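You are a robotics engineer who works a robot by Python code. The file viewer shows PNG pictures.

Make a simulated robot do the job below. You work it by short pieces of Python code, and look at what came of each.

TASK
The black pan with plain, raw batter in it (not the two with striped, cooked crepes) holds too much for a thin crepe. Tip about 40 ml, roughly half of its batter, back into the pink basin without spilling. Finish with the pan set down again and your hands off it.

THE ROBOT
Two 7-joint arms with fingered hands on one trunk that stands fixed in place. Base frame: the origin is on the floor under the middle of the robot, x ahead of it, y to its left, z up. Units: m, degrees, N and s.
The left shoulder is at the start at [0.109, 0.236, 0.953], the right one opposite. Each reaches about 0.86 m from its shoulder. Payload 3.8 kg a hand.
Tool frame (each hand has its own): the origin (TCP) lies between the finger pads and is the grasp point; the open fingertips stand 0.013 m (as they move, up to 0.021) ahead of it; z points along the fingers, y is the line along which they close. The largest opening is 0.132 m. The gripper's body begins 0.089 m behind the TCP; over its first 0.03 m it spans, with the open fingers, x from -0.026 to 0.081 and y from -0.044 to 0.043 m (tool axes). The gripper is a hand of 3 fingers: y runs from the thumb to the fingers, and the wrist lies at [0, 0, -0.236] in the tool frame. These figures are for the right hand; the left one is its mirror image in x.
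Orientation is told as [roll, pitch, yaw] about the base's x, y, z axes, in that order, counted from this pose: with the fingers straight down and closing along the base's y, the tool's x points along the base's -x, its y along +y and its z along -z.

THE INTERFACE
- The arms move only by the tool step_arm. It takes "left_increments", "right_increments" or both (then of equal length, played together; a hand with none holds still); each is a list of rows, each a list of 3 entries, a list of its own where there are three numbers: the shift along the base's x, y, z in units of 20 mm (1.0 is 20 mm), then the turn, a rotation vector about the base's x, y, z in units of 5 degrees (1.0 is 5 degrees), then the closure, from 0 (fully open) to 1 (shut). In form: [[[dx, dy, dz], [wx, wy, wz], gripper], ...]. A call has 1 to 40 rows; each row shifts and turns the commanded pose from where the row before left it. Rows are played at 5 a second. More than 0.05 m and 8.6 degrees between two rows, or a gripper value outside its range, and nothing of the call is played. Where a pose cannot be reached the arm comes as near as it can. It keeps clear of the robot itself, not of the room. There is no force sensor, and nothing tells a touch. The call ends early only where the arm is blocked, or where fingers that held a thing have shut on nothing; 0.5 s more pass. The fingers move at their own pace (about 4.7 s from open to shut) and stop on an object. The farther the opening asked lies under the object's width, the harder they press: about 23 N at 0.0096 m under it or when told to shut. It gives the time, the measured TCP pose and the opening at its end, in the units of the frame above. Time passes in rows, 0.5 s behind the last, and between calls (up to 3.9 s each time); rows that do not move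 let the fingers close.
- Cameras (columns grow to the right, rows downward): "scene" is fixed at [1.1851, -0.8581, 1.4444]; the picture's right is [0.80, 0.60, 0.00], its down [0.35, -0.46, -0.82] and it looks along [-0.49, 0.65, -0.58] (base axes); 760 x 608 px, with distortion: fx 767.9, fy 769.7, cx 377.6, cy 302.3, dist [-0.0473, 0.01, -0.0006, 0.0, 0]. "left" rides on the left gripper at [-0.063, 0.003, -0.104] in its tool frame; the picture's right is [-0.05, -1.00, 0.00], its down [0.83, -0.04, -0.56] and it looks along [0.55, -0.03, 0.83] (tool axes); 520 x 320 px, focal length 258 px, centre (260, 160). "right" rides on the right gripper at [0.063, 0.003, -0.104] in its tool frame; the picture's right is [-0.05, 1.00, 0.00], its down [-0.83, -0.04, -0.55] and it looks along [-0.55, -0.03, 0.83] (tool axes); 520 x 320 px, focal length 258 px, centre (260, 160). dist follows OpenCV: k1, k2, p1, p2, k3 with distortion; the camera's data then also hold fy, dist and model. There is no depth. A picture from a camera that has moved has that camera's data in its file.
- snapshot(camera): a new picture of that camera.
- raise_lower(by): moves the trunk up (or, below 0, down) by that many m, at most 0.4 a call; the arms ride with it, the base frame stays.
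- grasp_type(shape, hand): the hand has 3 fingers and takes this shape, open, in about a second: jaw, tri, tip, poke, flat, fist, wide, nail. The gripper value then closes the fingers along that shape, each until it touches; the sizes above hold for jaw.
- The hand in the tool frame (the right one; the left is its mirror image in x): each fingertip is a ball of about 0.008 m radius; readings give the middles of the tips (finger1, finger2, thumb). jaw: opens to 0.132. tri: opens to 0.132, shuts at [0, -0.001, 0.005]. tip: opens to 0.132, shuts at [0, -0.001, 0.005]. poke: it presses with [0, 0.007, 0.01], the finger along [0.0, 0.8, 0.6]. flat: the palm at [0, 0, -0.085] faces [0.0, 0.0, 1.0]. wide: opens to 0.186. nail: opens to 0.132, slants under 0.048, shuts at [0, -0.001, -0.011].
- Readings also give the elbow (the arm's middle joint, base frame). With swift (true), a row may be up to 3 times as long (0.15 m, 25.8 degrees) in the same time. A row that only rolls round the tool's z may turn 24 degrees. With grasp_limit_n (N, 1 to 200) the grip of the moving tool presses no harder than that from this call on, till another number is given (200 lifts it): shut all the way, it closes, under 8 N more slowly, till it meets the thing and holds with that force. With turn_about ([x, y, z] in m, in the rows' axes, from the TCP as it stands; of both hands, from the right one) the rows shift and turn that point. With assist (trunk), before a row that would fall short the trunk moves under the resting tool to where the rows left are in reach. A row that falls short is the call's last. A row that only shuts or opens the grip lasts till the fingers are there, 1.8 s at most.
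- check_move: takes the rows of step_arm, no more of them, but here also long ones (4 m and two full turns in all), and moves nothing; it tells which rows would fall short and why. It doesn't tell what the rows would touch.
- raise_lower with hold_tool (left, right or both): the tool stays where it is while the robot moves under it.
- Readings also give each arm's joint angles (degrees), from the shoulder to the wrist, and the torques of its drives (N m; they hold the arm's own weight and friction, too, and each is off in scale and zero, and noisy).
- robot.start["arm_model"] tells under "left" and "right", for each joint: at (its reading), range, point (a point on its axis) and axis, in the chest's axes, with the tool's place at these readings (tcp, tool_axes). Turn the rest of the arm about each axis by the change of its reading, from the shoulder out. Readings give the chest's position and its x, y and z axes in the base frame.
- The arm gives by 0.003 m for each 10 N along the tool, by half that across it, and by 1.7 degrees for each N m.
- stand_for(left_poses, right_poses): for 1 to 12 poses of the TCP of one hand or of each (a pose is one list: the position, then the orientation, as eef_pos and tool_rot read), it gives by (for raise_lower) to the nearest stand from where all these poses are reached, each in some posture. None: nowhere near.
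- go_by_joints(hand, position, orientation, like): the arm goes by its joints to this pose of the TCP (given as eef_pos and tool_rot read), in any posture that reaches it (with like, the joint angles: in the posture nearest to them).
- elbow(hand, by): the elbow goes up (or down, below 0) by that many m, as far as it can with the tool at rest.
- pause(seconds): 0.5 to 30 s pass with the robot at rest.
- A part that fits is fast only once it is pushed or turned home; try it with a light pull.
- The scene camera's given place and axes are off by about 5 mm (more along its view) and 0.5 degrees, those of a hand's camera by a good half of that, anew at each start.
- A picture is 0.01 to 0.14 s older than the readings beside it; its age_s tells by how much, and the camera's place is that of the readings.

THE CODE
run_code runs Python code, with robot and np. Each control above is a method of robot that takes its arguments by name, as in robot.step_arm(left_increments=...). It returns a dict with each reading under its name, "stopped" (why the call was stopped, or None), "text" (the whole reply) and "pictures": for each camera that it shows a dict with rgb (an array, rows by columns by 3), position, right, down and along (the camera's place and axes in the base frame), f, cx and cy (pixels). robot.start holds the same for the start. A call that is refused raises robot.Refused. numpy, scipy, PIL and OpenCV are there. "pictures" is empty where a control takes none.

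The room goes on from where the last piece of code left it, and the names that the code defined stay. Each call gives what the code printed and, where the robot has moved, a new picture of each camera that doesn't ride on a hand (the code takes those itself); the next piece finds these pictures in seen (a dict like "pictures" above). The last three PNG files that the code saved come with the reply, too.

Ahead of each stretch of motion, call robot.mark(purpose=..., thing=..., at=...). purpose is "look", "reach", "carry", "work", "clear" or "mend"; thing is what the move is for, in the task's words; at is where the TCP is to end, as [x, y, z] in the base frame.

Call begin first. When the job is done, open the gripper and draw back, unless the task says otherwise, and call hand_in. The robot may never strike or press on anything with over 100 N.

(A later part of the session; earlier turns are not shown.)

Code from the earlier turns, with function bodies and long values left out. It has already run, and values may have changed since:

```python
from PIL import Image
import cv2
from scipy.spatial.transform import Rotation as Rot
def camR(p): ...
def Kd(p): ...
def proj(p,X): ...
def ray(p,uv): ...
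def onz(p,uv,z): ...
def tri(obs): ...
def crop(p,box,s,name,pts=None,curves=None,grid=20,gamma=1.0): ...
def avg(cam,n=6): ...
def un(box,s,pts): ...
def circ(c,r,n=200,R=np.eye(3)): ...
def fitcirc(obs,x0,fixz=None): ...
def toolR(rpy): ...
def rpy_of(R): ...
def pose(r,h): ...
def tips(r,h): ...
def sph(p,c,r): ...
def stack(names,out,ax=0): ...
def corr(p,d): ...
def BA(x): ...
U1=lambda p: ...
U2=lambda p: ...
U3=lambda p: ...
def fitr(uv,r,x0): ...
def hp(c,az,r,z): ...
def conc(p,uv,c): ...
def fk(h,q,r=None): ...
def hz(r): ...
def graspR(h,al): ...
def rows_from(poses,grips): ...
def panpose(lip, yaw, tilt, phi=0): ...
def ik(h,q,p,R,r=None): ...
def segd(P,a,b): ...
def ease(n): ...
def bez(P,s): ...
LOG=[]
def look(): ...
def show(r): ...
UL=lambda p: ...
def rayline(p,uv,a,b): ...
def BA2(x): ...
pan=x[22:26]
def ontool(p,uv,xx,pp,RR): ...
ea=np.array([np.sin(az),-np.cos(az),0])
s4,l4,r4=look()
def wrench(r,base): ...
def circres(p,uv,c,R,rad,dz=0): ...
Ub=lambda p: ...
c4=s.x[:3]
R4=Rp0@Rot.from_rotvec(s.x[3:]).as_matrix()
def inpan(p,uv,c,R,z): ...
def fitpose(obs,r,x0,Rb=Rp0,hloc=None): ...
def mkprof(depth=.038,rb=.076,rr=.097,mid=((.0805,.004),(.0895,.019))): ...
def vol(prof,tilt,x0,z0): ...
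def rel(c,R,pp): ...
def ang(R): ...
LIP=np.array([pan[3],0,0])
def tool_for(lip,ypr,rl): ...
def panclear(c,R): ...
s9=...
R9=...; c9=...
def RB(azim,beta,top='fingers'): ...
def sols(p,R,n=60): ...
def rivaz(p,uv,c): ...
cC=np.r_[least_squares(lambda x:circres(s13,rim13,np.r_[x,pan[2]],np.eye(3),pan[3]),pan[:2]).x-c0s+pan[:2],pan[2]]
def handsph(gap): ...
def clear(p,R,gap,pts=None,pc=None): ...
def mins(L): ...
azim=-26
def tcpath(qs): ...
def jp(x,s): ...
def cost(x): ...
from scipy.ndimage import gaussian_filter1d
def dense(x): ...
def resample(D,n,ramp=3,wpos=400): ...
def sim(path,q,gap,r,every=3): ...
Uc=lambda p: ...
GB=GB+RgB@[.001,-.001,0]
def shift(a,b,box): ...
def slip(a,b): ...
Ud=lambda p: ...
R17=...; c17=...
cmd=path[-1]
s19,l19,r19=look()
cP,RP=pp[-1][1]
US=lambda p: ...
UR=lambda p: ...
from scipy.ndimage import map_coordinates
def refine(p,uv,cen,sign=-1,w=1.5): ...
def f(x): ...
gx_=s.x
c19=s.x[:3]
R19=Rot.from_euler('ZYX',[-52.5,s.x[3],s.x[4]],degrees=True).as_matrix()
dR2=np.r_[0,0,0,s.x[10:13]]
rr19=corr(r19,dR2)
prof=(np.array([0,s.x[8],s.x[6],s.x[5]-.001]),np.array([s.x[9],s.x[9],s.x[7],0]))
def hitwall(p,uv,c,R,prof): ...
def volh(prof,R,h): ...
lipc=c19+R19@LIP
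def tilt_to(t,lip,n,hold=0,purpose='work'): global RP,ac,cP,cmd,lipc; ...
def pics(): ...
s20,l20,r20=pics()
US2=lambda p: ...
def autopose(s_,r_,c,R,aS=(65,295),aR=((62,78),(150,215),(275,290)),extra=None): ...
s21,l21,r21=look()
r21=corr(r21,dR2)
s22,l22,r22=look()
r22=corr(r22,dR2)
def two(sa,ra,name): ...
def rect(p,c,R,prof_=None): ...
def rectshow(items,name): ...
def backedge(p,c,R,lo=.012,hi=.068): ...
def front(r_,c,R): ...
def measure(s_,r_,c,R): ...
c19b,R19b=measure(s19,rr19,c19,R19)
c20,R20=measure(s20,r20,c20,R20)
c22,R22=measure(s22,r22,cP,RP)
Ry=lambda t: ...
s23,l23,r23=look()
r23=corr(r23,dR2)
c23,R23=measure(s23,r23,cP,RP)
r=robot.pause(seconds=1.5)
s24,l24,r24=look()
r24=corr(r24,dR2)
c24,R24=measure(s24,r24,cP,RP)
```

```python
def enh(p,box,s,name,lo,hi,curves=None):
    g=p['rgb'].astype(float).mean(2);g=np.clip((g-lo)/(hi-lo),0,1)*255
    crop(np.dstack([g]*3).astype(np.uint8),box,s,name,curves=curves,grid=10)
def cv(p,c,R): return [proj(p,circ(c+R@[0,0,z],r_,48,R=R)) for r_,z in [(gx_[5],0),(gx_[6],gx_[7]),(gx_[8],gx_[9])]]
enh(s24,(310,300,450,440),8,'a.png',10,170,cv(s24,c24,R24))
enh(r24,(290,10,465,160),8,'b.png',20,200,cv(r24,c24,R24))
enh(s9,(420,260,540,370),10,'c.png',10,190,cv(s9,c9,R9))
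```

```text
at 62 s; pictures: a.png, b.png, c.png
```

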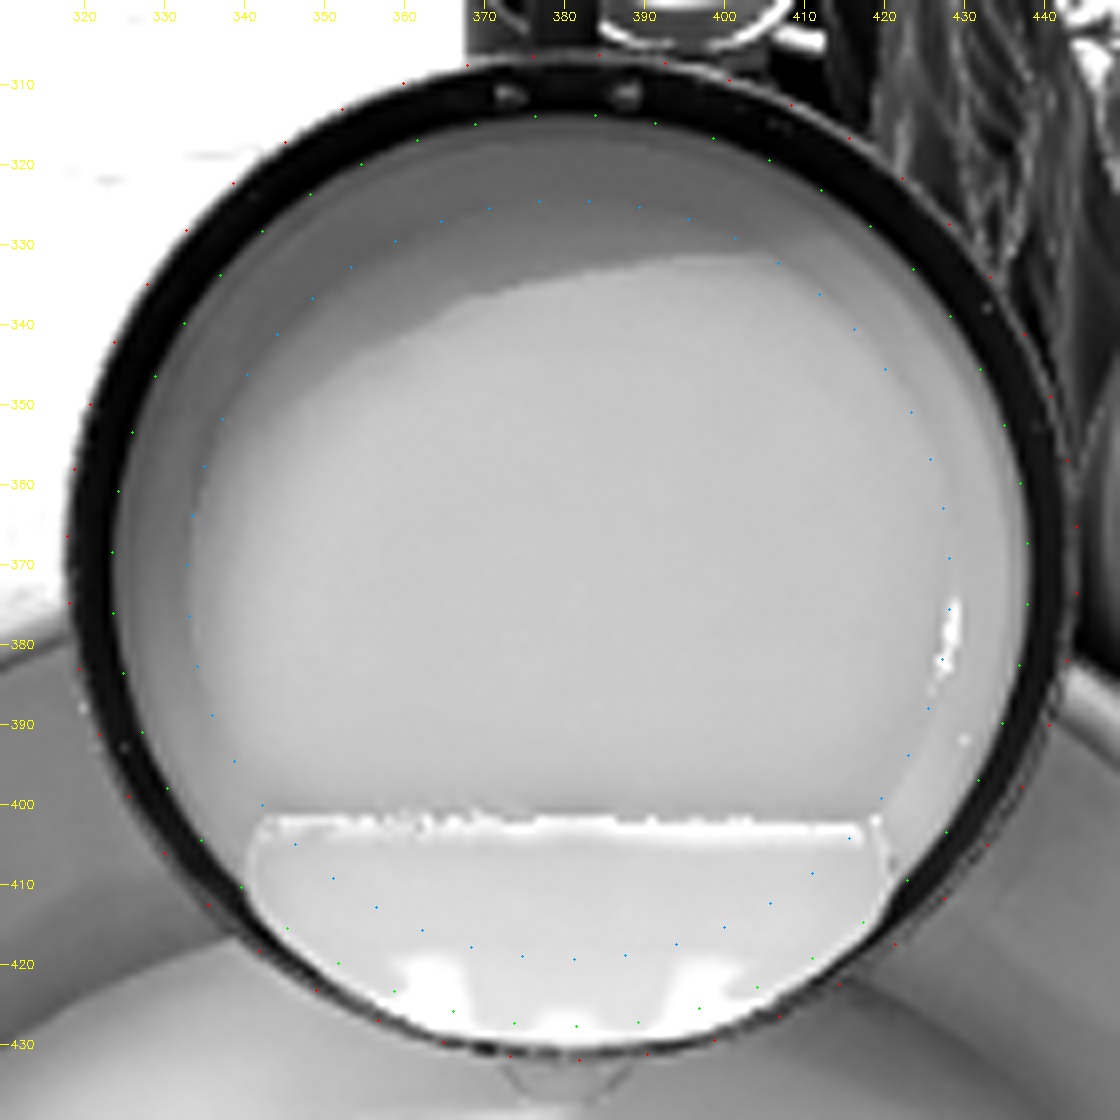

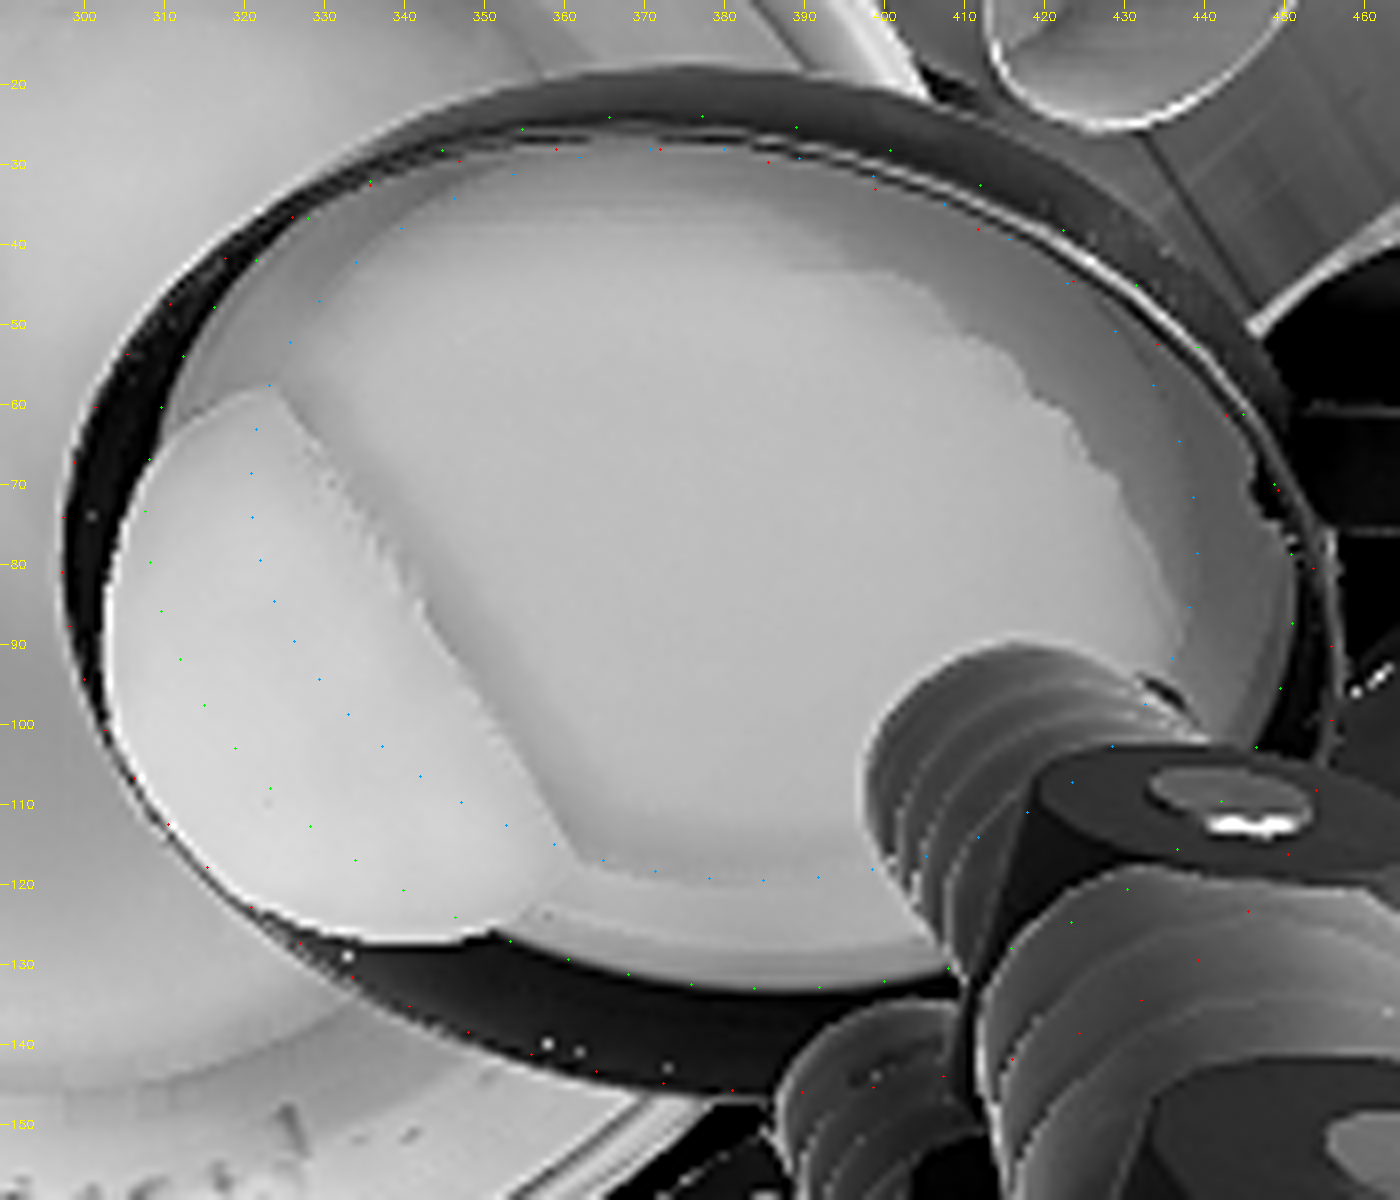

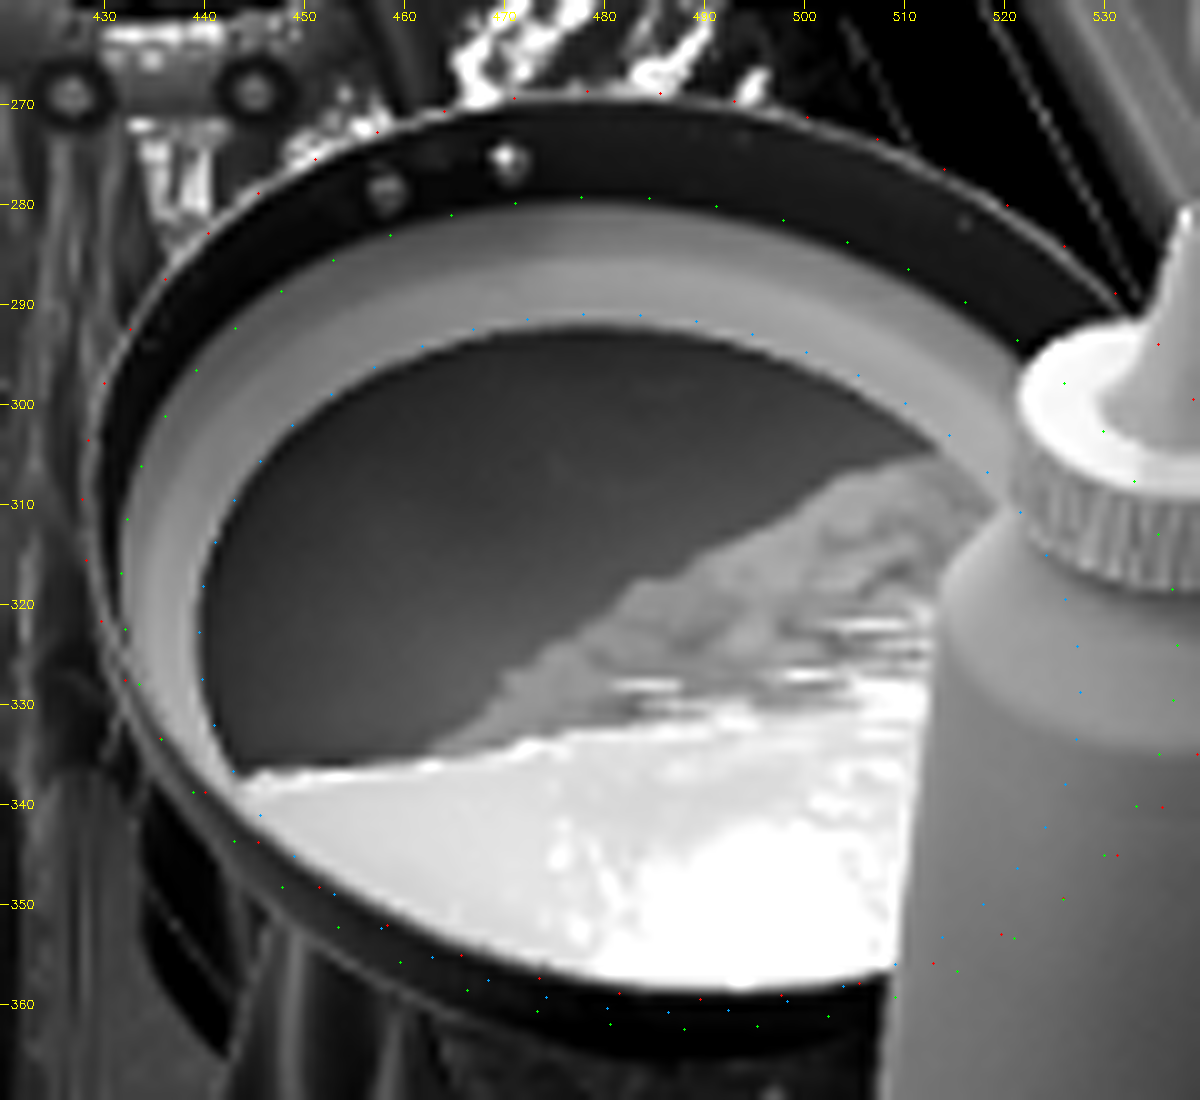

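```python
from scipy.optimize import brentq
profs={'A':prof,'B':(np.array([0,.076,.0865,.091,.095,.0965]),np.array([-.0365,-.0365,-.028,-.02,-.01,0])),'C':(np.array([0,.076,.0965]),np.array([-.037,-.037,0]))}
data={'scene':[(22.4,.0228),(32.8,.0368),(36.05,.0406),(41.2,.0485)],'right':[(22.4,.0225),(32.8,.0345),(36.05,.039),(41.2,.0468)]}
def vedge(pf,t,x): return volh(pf,Ry(t),Ry(t)[2]@[x,0,pf[1][0]])
for k,pf in profs.items():
    V=lambda t,hd:volh(pf,Ry(t),Ry(t)[2,0]*pf[0][-1]+hd)
    hd=brentq(lambda h:V(35.3,h)-80,-.005,.012);print(k,'head',round(hd,4),[(t,round(V(t,hd))) for t in (41.2,44,45,46,47,48,49)])
    for nm,d in data.items():
        off=brentq(lambda o:vedge(pf,d[2][0],d[2][1]+o)-78,-.01,.01)
        print('  ',nm,[round(vedge(pf,t,x)) for t,x in d],round(off,4),[round(vedge(pf,t,x+off)) for t,x in d])
    X=inpan(s4,Ub([(360,727),(500,711),(650,692),(790,676)]),c4,R4,pf[1][0]);print('   7deg',X[:,0].mean(),vedge(pf,7,X[:,0].mean()))
```

```text
A head 0.0051 [(41.2, 55), (44, 46), (45, 43), (46, 41), (47, 38), (48, 36), (49, 33)]
   scene [82, 77, 73, 57] -0.001 [85, 81, 78, 62]
   right [83, 87, 81, 65] 0.0006 [81, 84, 78, 62]
   7deg -0.019897920295257387 71.61515073449344
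B head 0.0031 [(41.2, 55), (44, 46), (45, 43), (46, 40), (47, 38), (48, 35), (49, 33)]
   scene [87, 81, 78, 61] 0.0 [86, 81, 78, 61]
   right [88, 92, 86, 69] 0.0016 [82, 84, 78, 62]
   7deg -0.02124785287926656 77.54890511028468
C head 0.0052 [(41.2, 53), (44, 44), (45, 41), (46, 38), (47, 35), (48, 33), (49, 30)]
   scene [69, 62, 59, 44] -0.0043 [83, 80, 78, 62]
   right [70, 72, 66, 51] -0.0027 [79, 84, 78, 63]
   7deg -0.021742116042558768 70.48247854501349
at 62 s; pictures: none, as the robot has not moved
```

```python
prof=profs['B']
rS=tilt_to(46.5,lipc,8,10)
s25,l25,r25=look();r25=corr(r25,dR2)
s26,l26,r26=look();r26=corr(r26,dR2);print(slip(l24,l26))
c24,R24=measure(s24,r24,c24,R24)
c25,R25=measure(s25,r25,cP,RP)
c26,R26=measure(s26,r26,cP,RP)
two(s25,r25,'a.png');two(s26,r26,'b.png');rectshow([(s22,r22,c22,R22),(s24,r24,c24,R24),(s26,r26,c26,R26)],'c.png')
```

```text
{'h3': 0.285, 'h2': 0.188, 'bottle': 0.097, 'ladle': 0.071, 'gas': 0.522, 'basin': 0.039, 'z': 0.589}
{'stopped': None, 't': 66.0, 'left_eef_pos': [0.5721, -0.0589, 0.793], 'left_tool_rot': [48.5, 0.5, -143.5], 'left_finger_gap': 0.0179, 'left_shape': 'jaw', 'left_fingertips': [[-0.0113, 0.0136, 0.0057], [0.0122, 0.0157, 0.005], [0.0005, -0.0191, 0.0039]], 'left_joint angles': [149.6, 53.7, -118.1, 114.2, 47.9, -22.1, 74.4], 'left_joint torques': [17.23, 4.48, 6.22, -2.6, -0.66, 0.64, 0.02], 'left_elbow': [0.3873, 0.325, 1.1038], "left joints allow a turn about the tool's z of": [340.0, -210.0], 'chest position': [0.064, -0.0002, 0.9569]}
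[([2.4000000000000004, 0.5999999999999996], 0.989), ([-0.40000000000000036, -0.1999999999999993], 0.985)]
pose [ 0.6321 -0.1345  0.6717 41.2925 -1.2415] [ 0.0002 -0.0001  0.0001  0.0973 -0.0922] 1.5472624565133097
scene back edge [47.25 48.25 47.75 49.   49.25] head mm 4.4 vol 63.0
right back edge [45.25 47.   47.5  48.25 48.75] head mm 4.9 vol 66.3
front head [5.5 4.4 2.6 2.5 2.6 2.6 2.3 2.  2.7 2.8 2.9 4.1] vol 54.4
pose [ 0.6349 -0.1401  0.6778 47.1711 -0.3916] [ 0.0003 -0.0026  0.0003  0.6711 -0.3916] 1.6406959228279583
scene back edge [54.25 54.75 55.75 56.   56.5 ] head mm 5.1 vol 47.7
right back edge [55.   55.25 56.   57.25 58.25] head mm 4.9 vol 46.7
front head [nan 5.2 3.2 3.1 3.4 3.9 3.7 3.4 3.6 3.9 4.1 nan] vol 40.5
pose [ 0.6335 -0.1394  0.6769 46.6363  0.8006] [-0.0011 -0.0019 -0.0006  0.1363  0.8006] 1.735406713805852
scene back edge [55.   55.5  55.75 56.25 56.75] head mm 4.6 vol 46.4
right back edge [57.5  57.   57.   58.25 58.75] head mm 3.3 vol 39.5
front head [nan 5.  2.9 3.4 3.3 3.5 4.  4.1 4.2 4.4 4.8 nan] vol 43.1
at 69 s; pictures: scene, a.png, b.png, c.png
```

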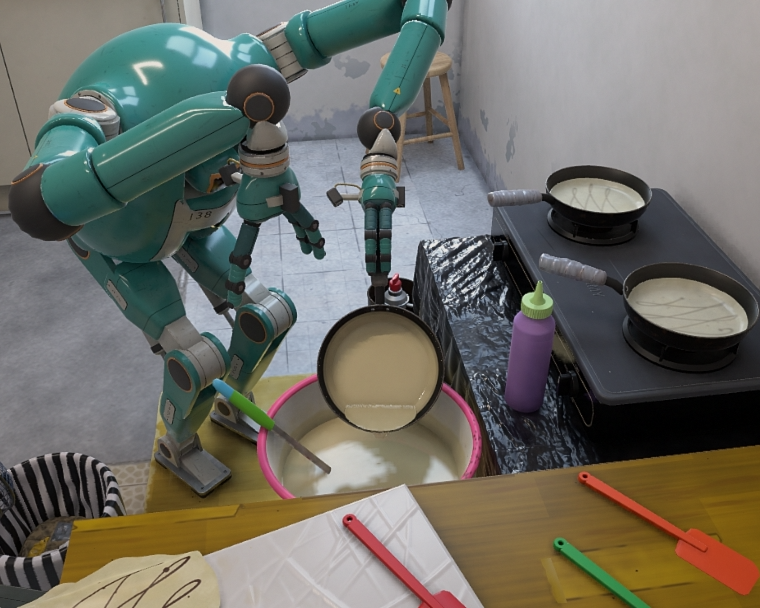

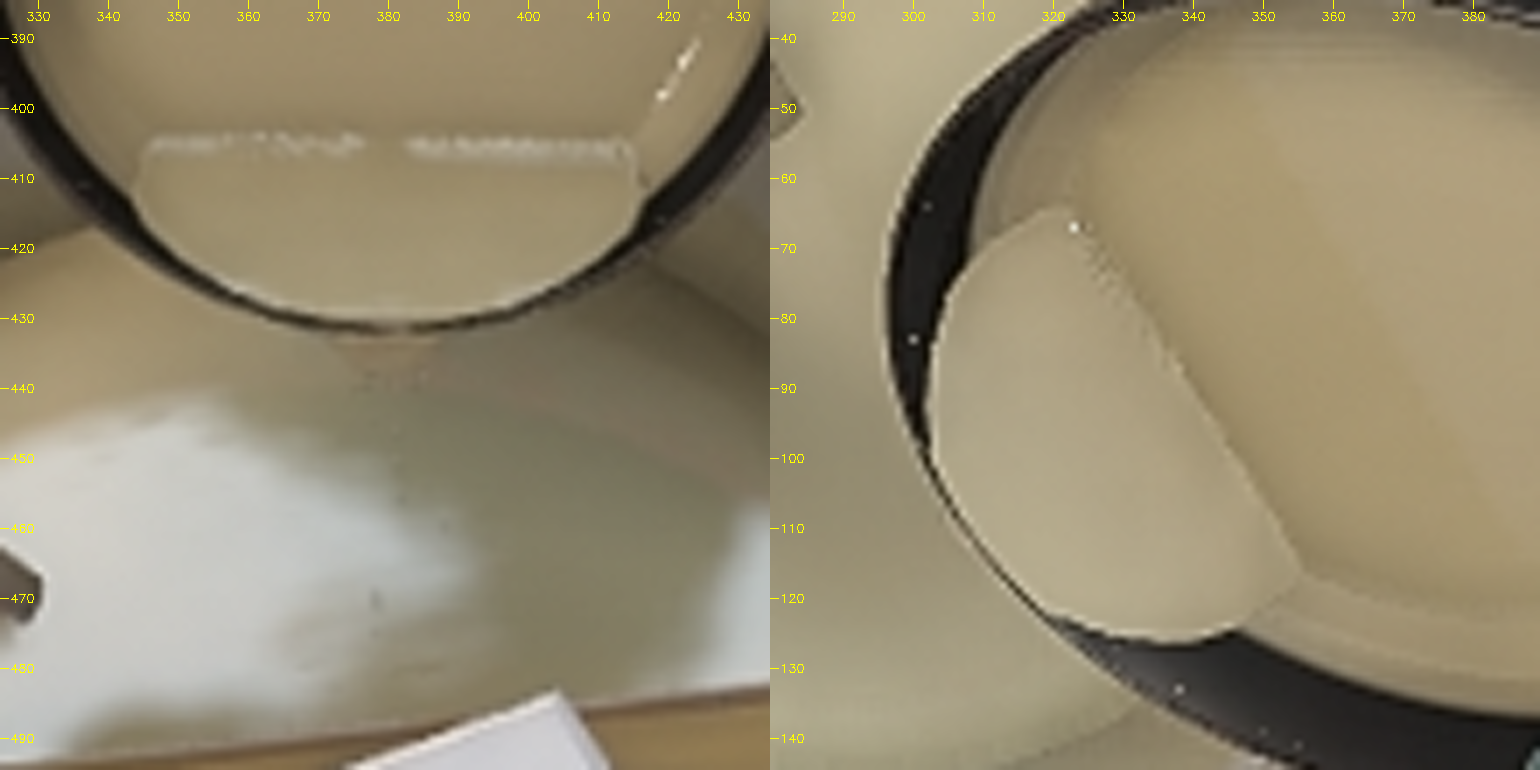

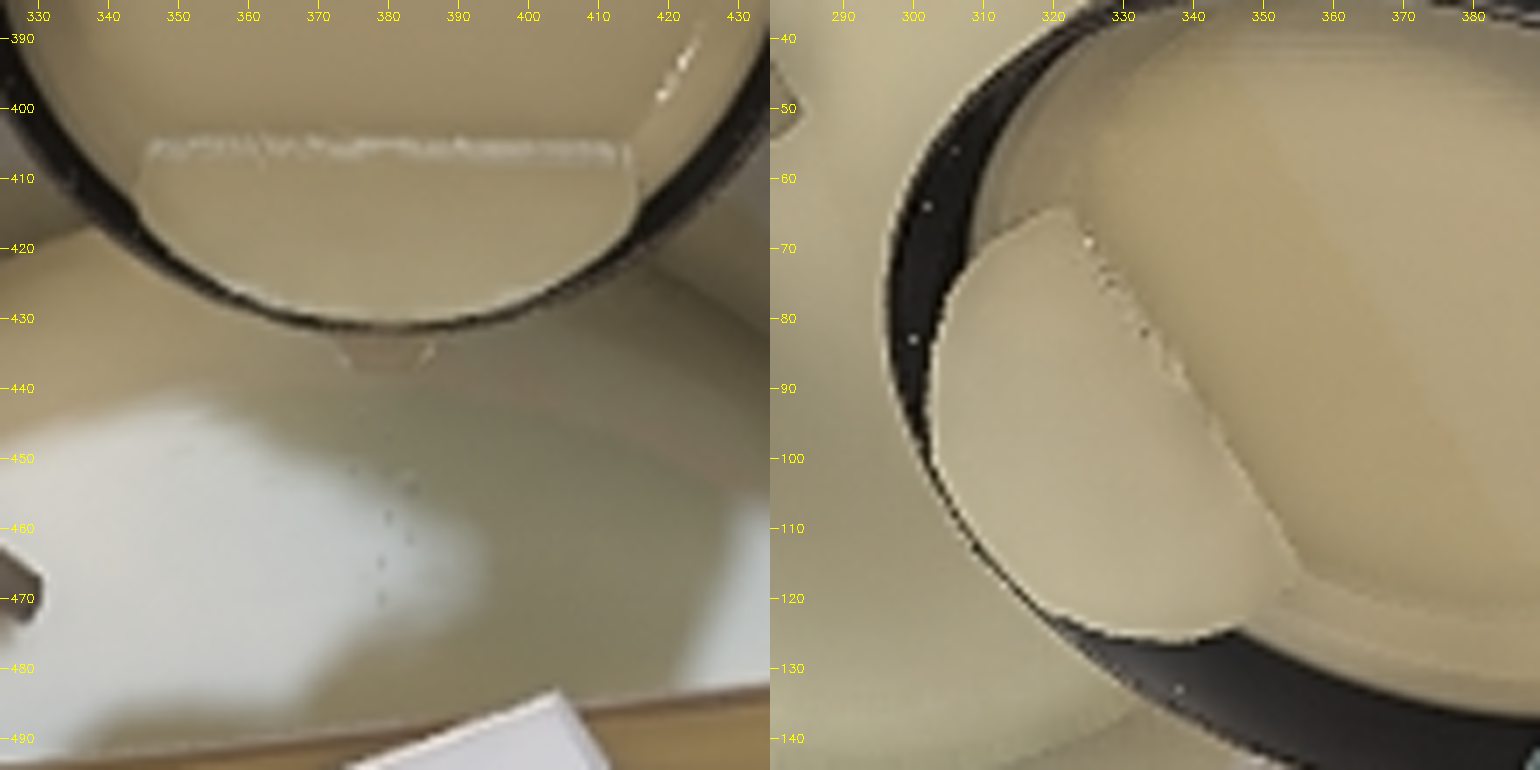

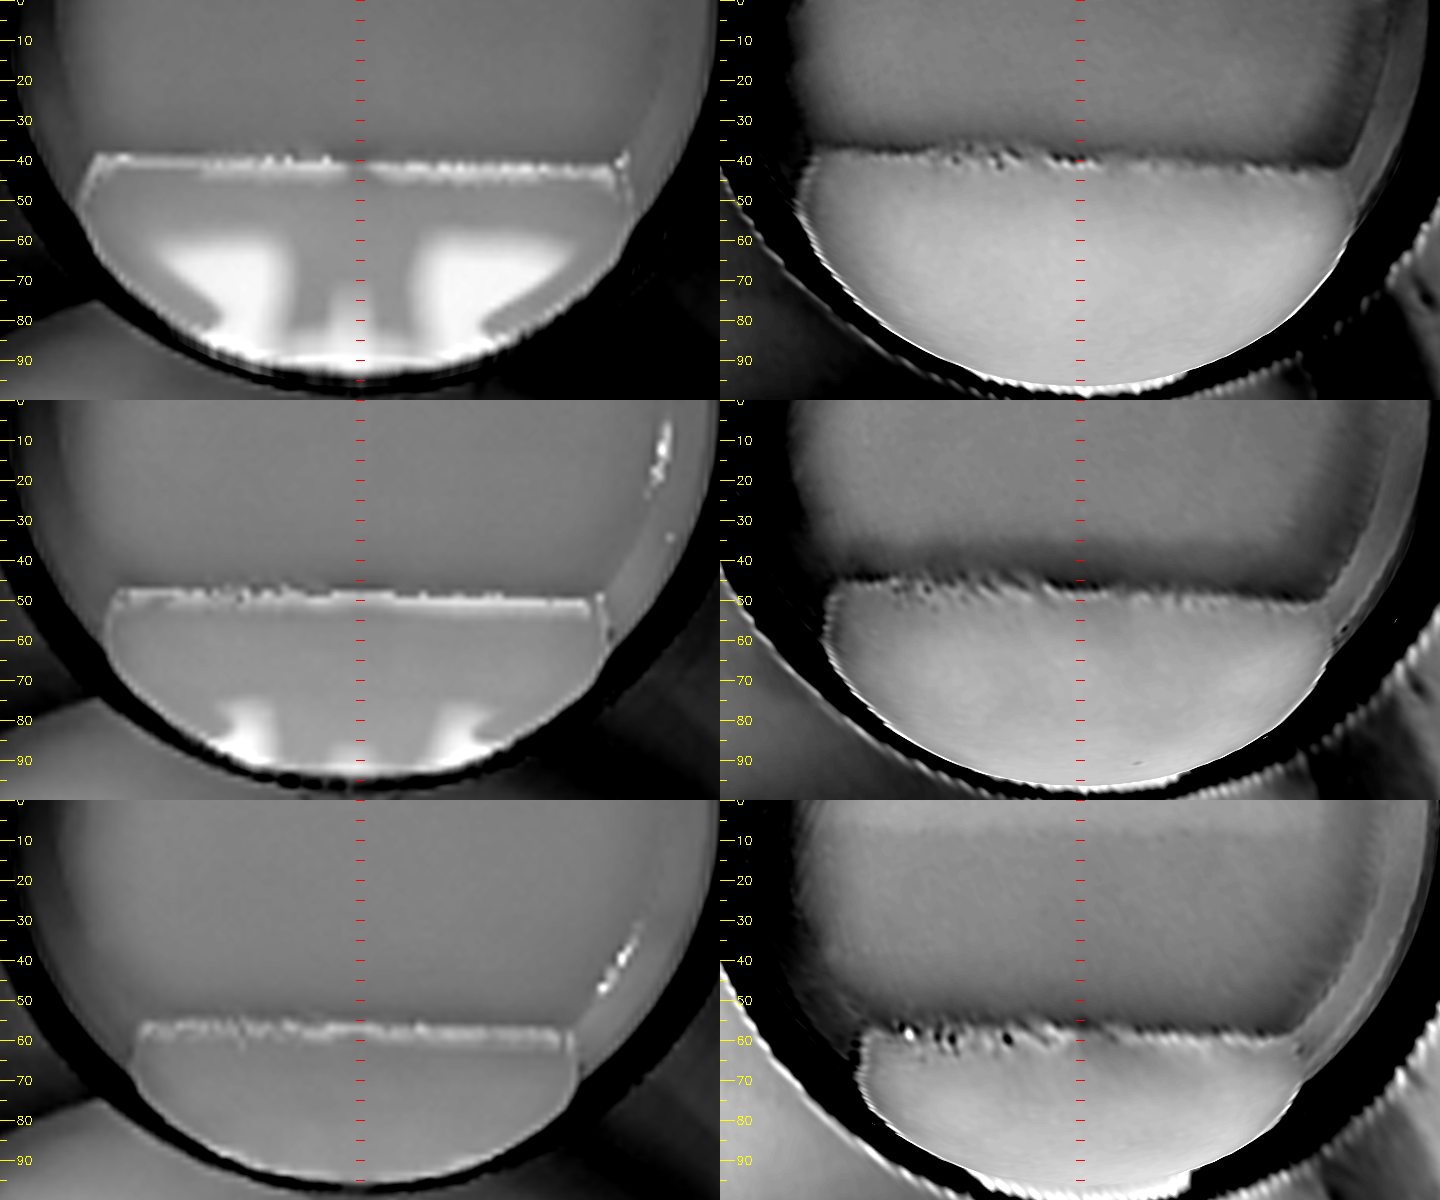

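```python
rT=tilt_to(22.3,lipc+[0,0,.025],14,5)
s27,l27,r27=look();r27=corr(r27,dR2);print(slip(l19,l27))
c19b,R19b=measure(s19,rr19,c19b,R19b)
c27,R27=measure(s27,r27,cP,RP)
two(s27,r27,'a.png');rectshow([(s19,rr19,c19b,R19b),(s27,r27,c27,R27)],'b.png');crop(l27,(0,0,520,320),3,'c.png',gamma=.7)
```

```text
{'h3': 0.267, 'h2': 0.186, 'bottle': 0.097, 'ladle': 0.072, 'gas': 0.49, 'basin': 0.031, 'z': 0.593}
{'stopped': None, 't': 73.2, 'left_eef_pos': [0.5346, -0.0109, 0.7344], 'left_tool_rot': [72.6, 0.8, -143.0], 'left_finger_gap': 0.0178, 'left_shape': 'jaw', 'left_fingertips': [[-0.0113, 0.0136, 0.0057], [0.0122, 0.0157, 0.005], [0.0005, -0.0191, 0.0039]], 'left_joint angles': [99.4, 68.0, -88.0, 126.8, -18.2, -31.8, 96.1], 'left_joint torques': [14.63, 5.11, 7.02, 2.62, -1.17, -0.15, 0.0], 'left_elbow': [0.3538, 0.4484, 0.9094], "left joints allow a turn about the tool's z of": [320.0, -220.0], 'chest position': [0.0641, -0.0002, 0.9565]}
[([2.0, -0.5999999999999996], 0.994), ([1.0, 0.0], 0.995)]
pose [ 0.6206 -0.1189  0.6687 22.3243 -1.0106] [ 0.     -0.      0.0001 -0.0432 -0.0281] 0.5999298699896435
scene back edge [25.5  23.   22.   20.5  20.25] head mm -5.5 vol 89.2
right back edge [24.5  24.   25.   21.25 22.  ] head mm -6.2 vol 82.0
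front head [ nan -6.6 -6.3 -8.3 -7.6 -7.3 -7.1 -0.  -6.4 -5.9 -5.5 -4.7] vol 84.1
pose [ 0.6198 -0.119   0.6678 22.4458 -0.3359] [-0.0007  0.0001 -0.0008  0.1458 -0.3359] 0.6027975414478474
scene back edge [36.25 35.5  37.25 37.5  37.75] head mm -11.1 vol 42.5
right back edge [37.   37.   37.25 36.5  37.25] head mm -11.0 vol 43.1
front head [  nan   nan  -8.6  -9.8  -9.9  -9.7 -10.6 -10.4 -10.5 -10.1   nan   nan] vol 50.5
at 73 s; pictures: scene, a.png, b.png, c.png
```

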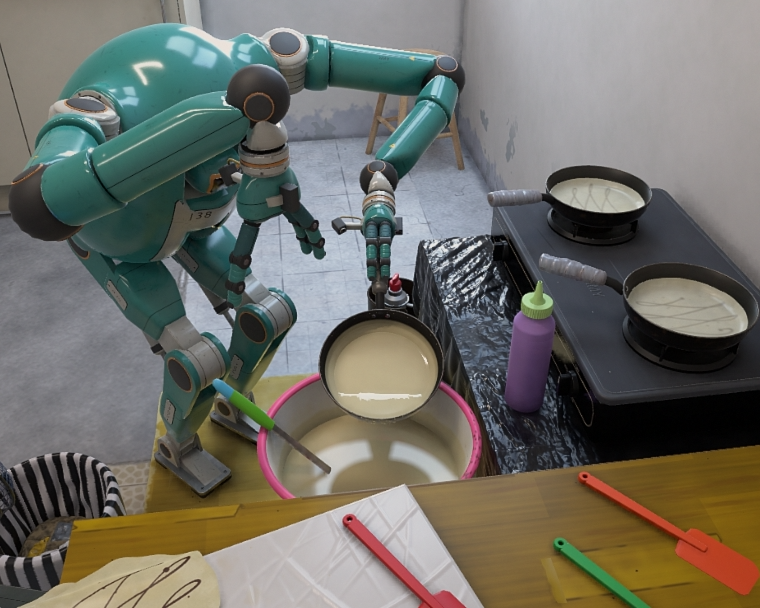

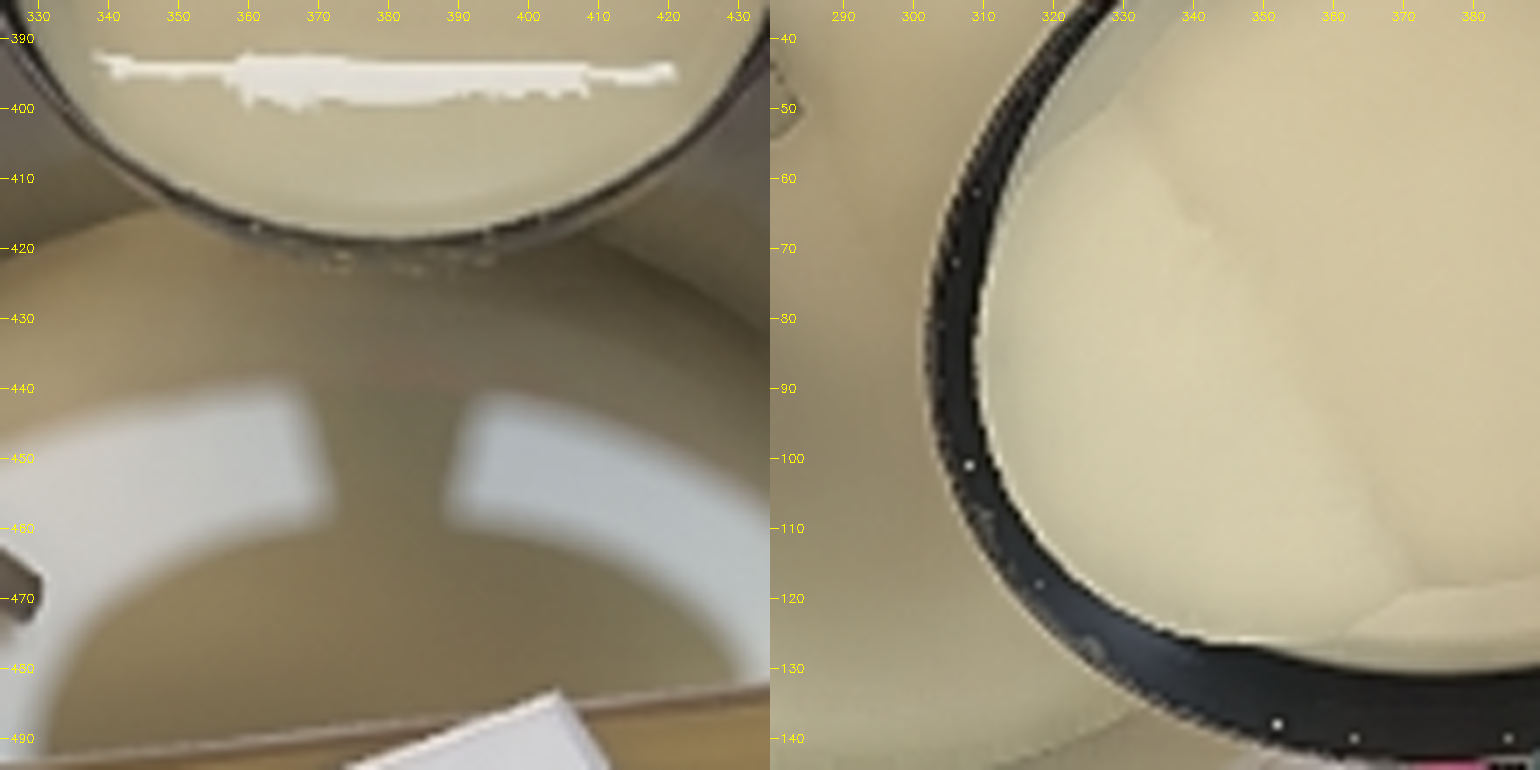

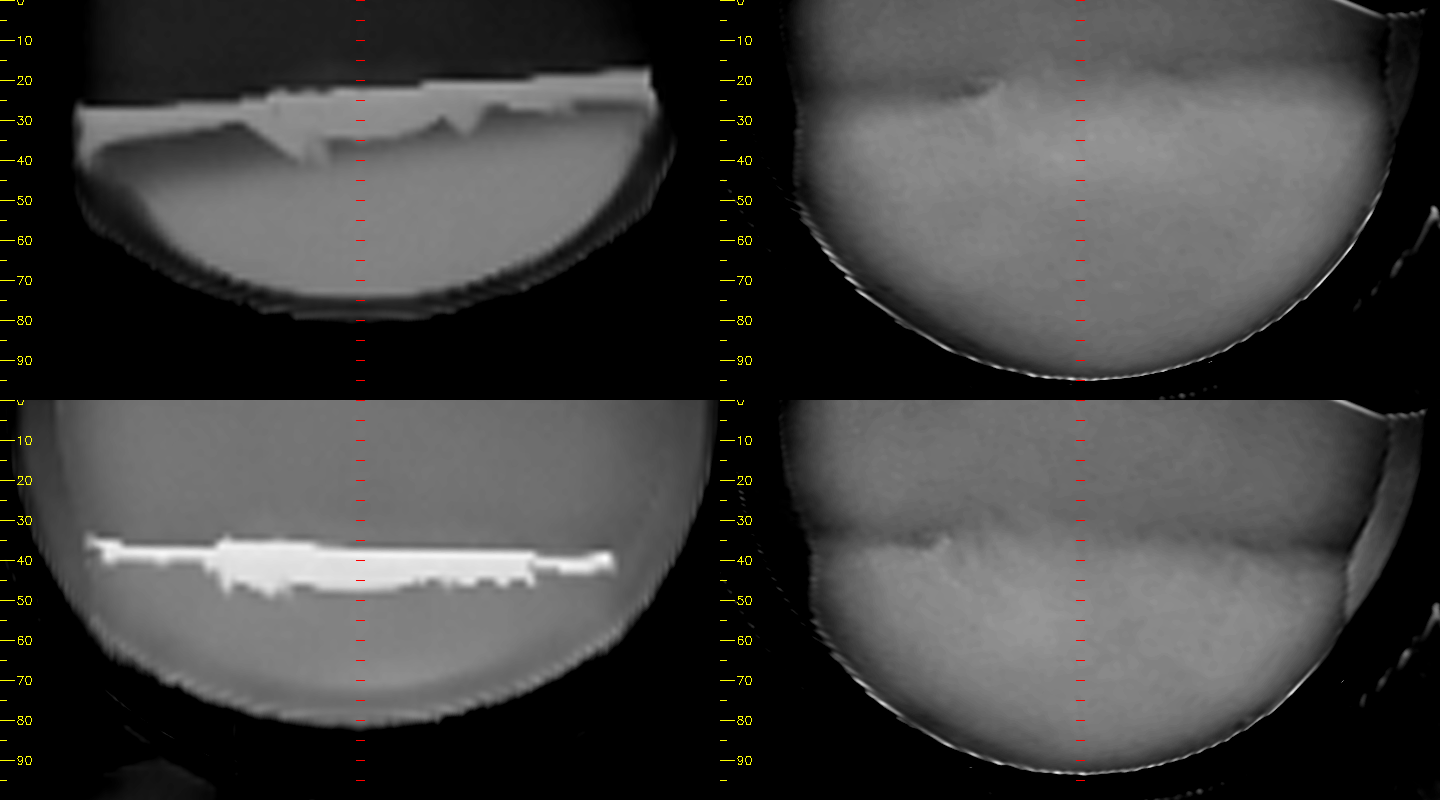

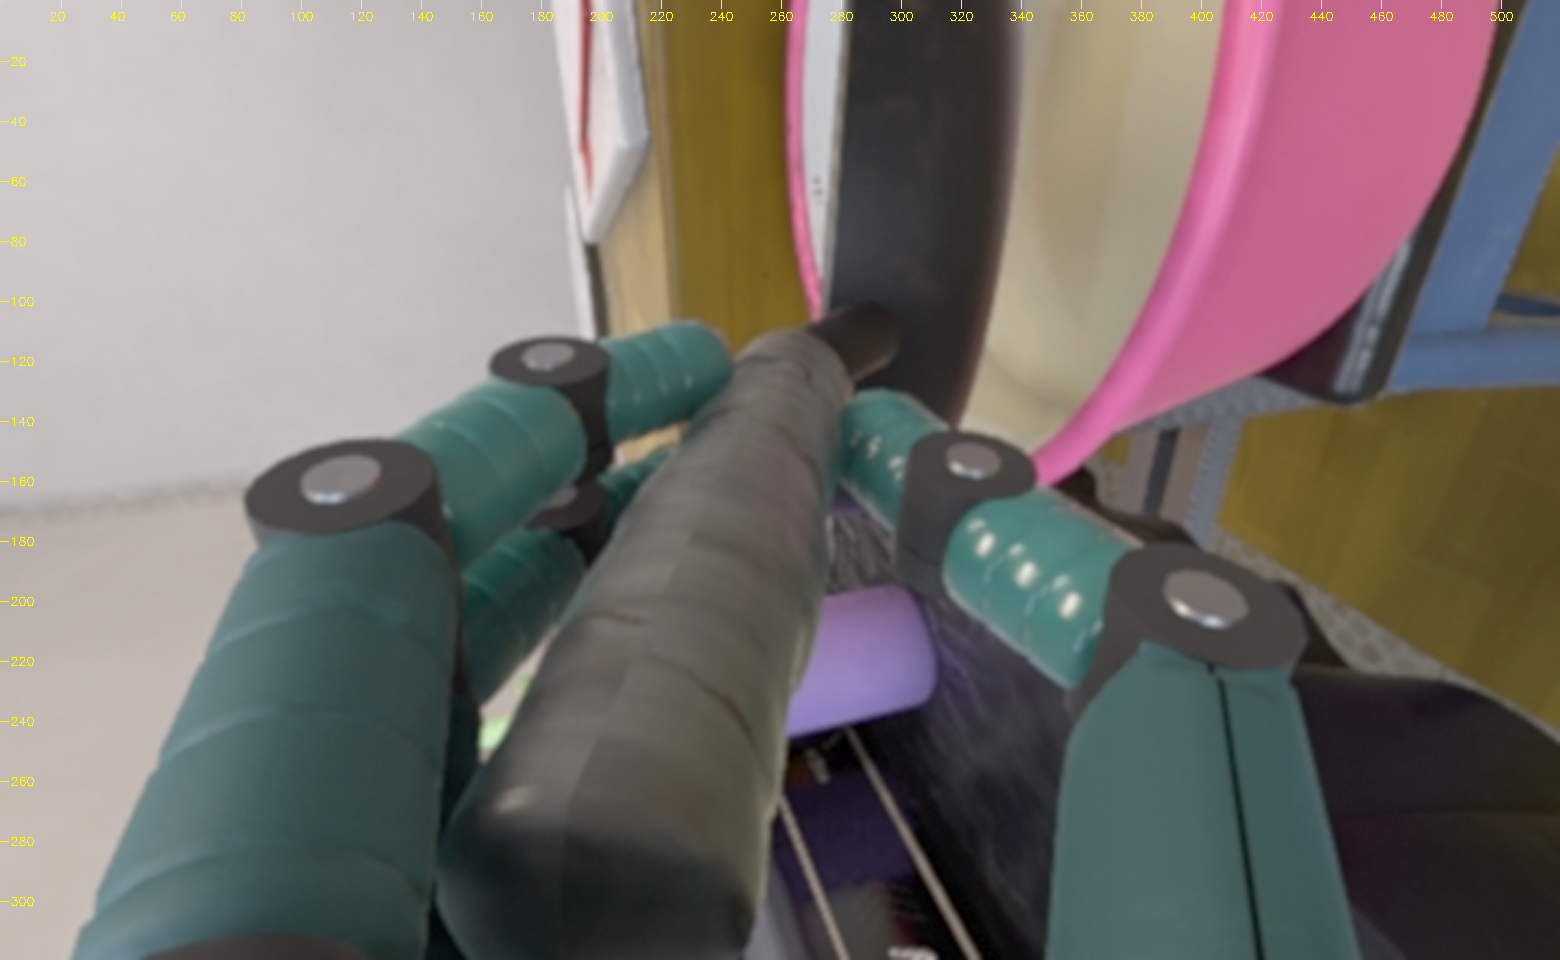

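```python
c27,R27=autopose(s27,r27,c27,R27)
rv=inpan(s27,np.array([[373.3,314.8],[387.5,315.]]),c27,R27,-.011);print('rivets',rv)
rl=rel(c27,R27,cmd);print(rl[0],rel(c17,R17,(GB+[0,0,.026],RB(azim,-5)))[0])
lipc=c27+R27@LIP;ac=ang(R27)
aE=np.array([-25.6,.5,0]);RE=Rot.from_euler('ZYX',aE,degrees=True).as_matrix();cE=cC+ea*.002+[0,0,.001];lipE=cE+RE@LIP
tE=tool_for(lipE,aE,rl)[0];print(tE[0],rpy_of(tE[1]),GB)
lipE[2]+=.6485-tE[0][2]
n=32
def sm(t): t=np.clip(t,0,1);return t*t*(3-2*t)
pp=[]
for s in ease(n):
    lp=bez([lipc,lipc+[.005,.03,.07],lipE+[-.05,-.09,.055],lipE+[-.002,-.002,.06],lipE],s)
    pp.append(tool_for(lp,[bez([ac[0],ac[0]+3,aE[0]-9,aE[0],aE[0]],s),bez([ac[1],3,aE[1],aE[1],aE[1]],s),ac[2]*(1-s)],rl))
path=[a for a,b in pp];print(mins([panclear(*b) for a,b in pp]));print([(round(float(np.linalg.norm(b[0][:2]-cE[:2])),3),panclear(*b)['z']) for a,b in pp][::2])
q=sim(path,rT['left_joint angles'],.02,rT,every=8)
rows=rows_from(path,[1]*n);print(robot.check_move(left_increments=rows)['text'])
```

```text
pose [ 0.6198 -0.119   0.6678 22.4752 -0.3672] [ 0.      0.     -0.      0.0294 -0.0313] 0.5944466669383275
rivets [[-0.0931 -0.0113 -0.011 ]
 [-0.0924  0.0121 -0.011 ]]
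[ 0.002  -0.0205  0.1512] [ 0.0018 -0.0199  0.1502]
[0.5381 0.1535 0.6479] [  94.5401    1.3647 -115.9294] [0.5377 0.1533 0.6492]
{'h3': 0.13, 'h2': 0.097, 'bottle': 0.025, 'ladle': 0.076, 'gas': 0.367, 'basin': 0.03, 'z': 0.598}
[(0.215, 0.6), (0.214, 0.603), (0.209, 0.609), (0.2, 0.619), (0.186, 0.629), (0.168, 0.637), (0.145, 0.644), (0.119, 0.648), (0.092, 0.65), (0.066, 0.648), (0.044, 0.643), (0.025, 0.637), (0.013, 0.627), (0.005, 0.618), (0.001, 0.608), (0.0, 0.601), (0.0, 0.598)]
0 [ 0.535 -0.01   0.733] [ 99.  68. -88. 127. -18. -31.  96.] 0.0 [0.35 0.45 0.91]
8 [0.522 0.022 0.726] [ 80.  70. -76. 128. -44. -33. 107.] 0.0 [0.31 0.48 0.85]
16 [0.517 0.094 0.708] [ 62.  70. -70. 126. -69. -46. 120.] 0.0 [0.25 0.5  0.82]
24 [0.533 0.145 0.678] [ 56.  69. -69. 120. -73. -54. 124.] 0.0001 [0.23 0.5  0.8 ]
32 [0.538 0.153 0.648] [ 55.  66. -70. 114. -77. -55. 127.] 0.0 [0.23 0.49 0.79]
{'h3': 0.113, 'h2': 0.224, 'h1': -0.021, 'bottle': 0.222, 'ladle': 0.267, 'gas': 0.159, 'table': 0.016, 'stove': 0.109, 'basin': 0.115, 'pan': 0.037, 'rhand': 0.184}
every row is in reach
left fingertips at the last pose, as now bent (base frame): [[0.537, 0.14, 0.662], [0.547, 0.162, 0.665], [0.544, 0.151, 0.63]]
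at 73 s; pictures: scene
```

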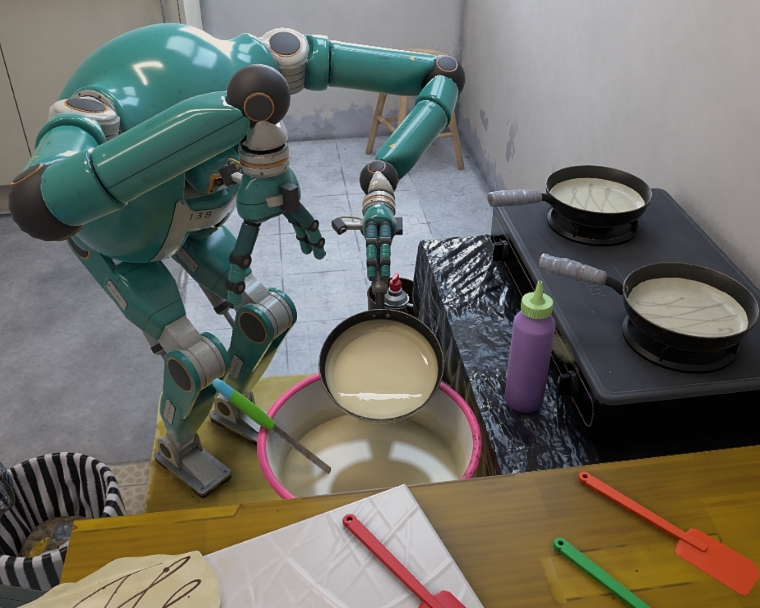

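```python
robot.mark(purpose='carry',thing='black pan with raw batter',at=path[-1][0].tolist())
r=robot.step_arm(left_increments=rows);LOG.append(r);show(r);cmd=path[-1];rU=r
s28,l28,r28=look();print(slip(l27,l28))
crop(l28,(0,0,520,320),3,'a.png',gamma=.6)
crop(s28,(360,210,550,390),6,'b.png',gamma=.7,curves=[proj(s28,circ(pan[:3],pan[3]))])
```

```text
{'stopped': None, 't': 79.8, 'left_eef_pos': [0.5382, 0.1535, 0.6482], 'left_tool_rot': [94.5, 1.5, -116.2], 'left_finger_gap': 0.0178, 'left_shape': 'jaw', 'left_fingertips': [[-0.0113, 0.0136, 0.0057], [0.0122, 0.0157, 0.005], [0.0005, -0.0191, 0.0039]], 'left_joint angles': [55.1, 66.2, -69.6, 114.1, -77.4, -54.3, 127.2], 'left_joint torques': [8.97, 8.31, 5.17, 4.76, -1.52, -1.34, 0.01], 'left_elbow': [0.2301, 0.4923, 0.7884], "left joints allow a turn about the tool's z of": [300.0, -40.0], 'chest position': [0.064, -0.0002, 0.9568]}
[([-0.5999999999999996, -0.40000000000000036], 0.973), ([2.4000000000000004, 3.0], 0.817)]
at 80 s; pictures: scene, a.png, b.png
```

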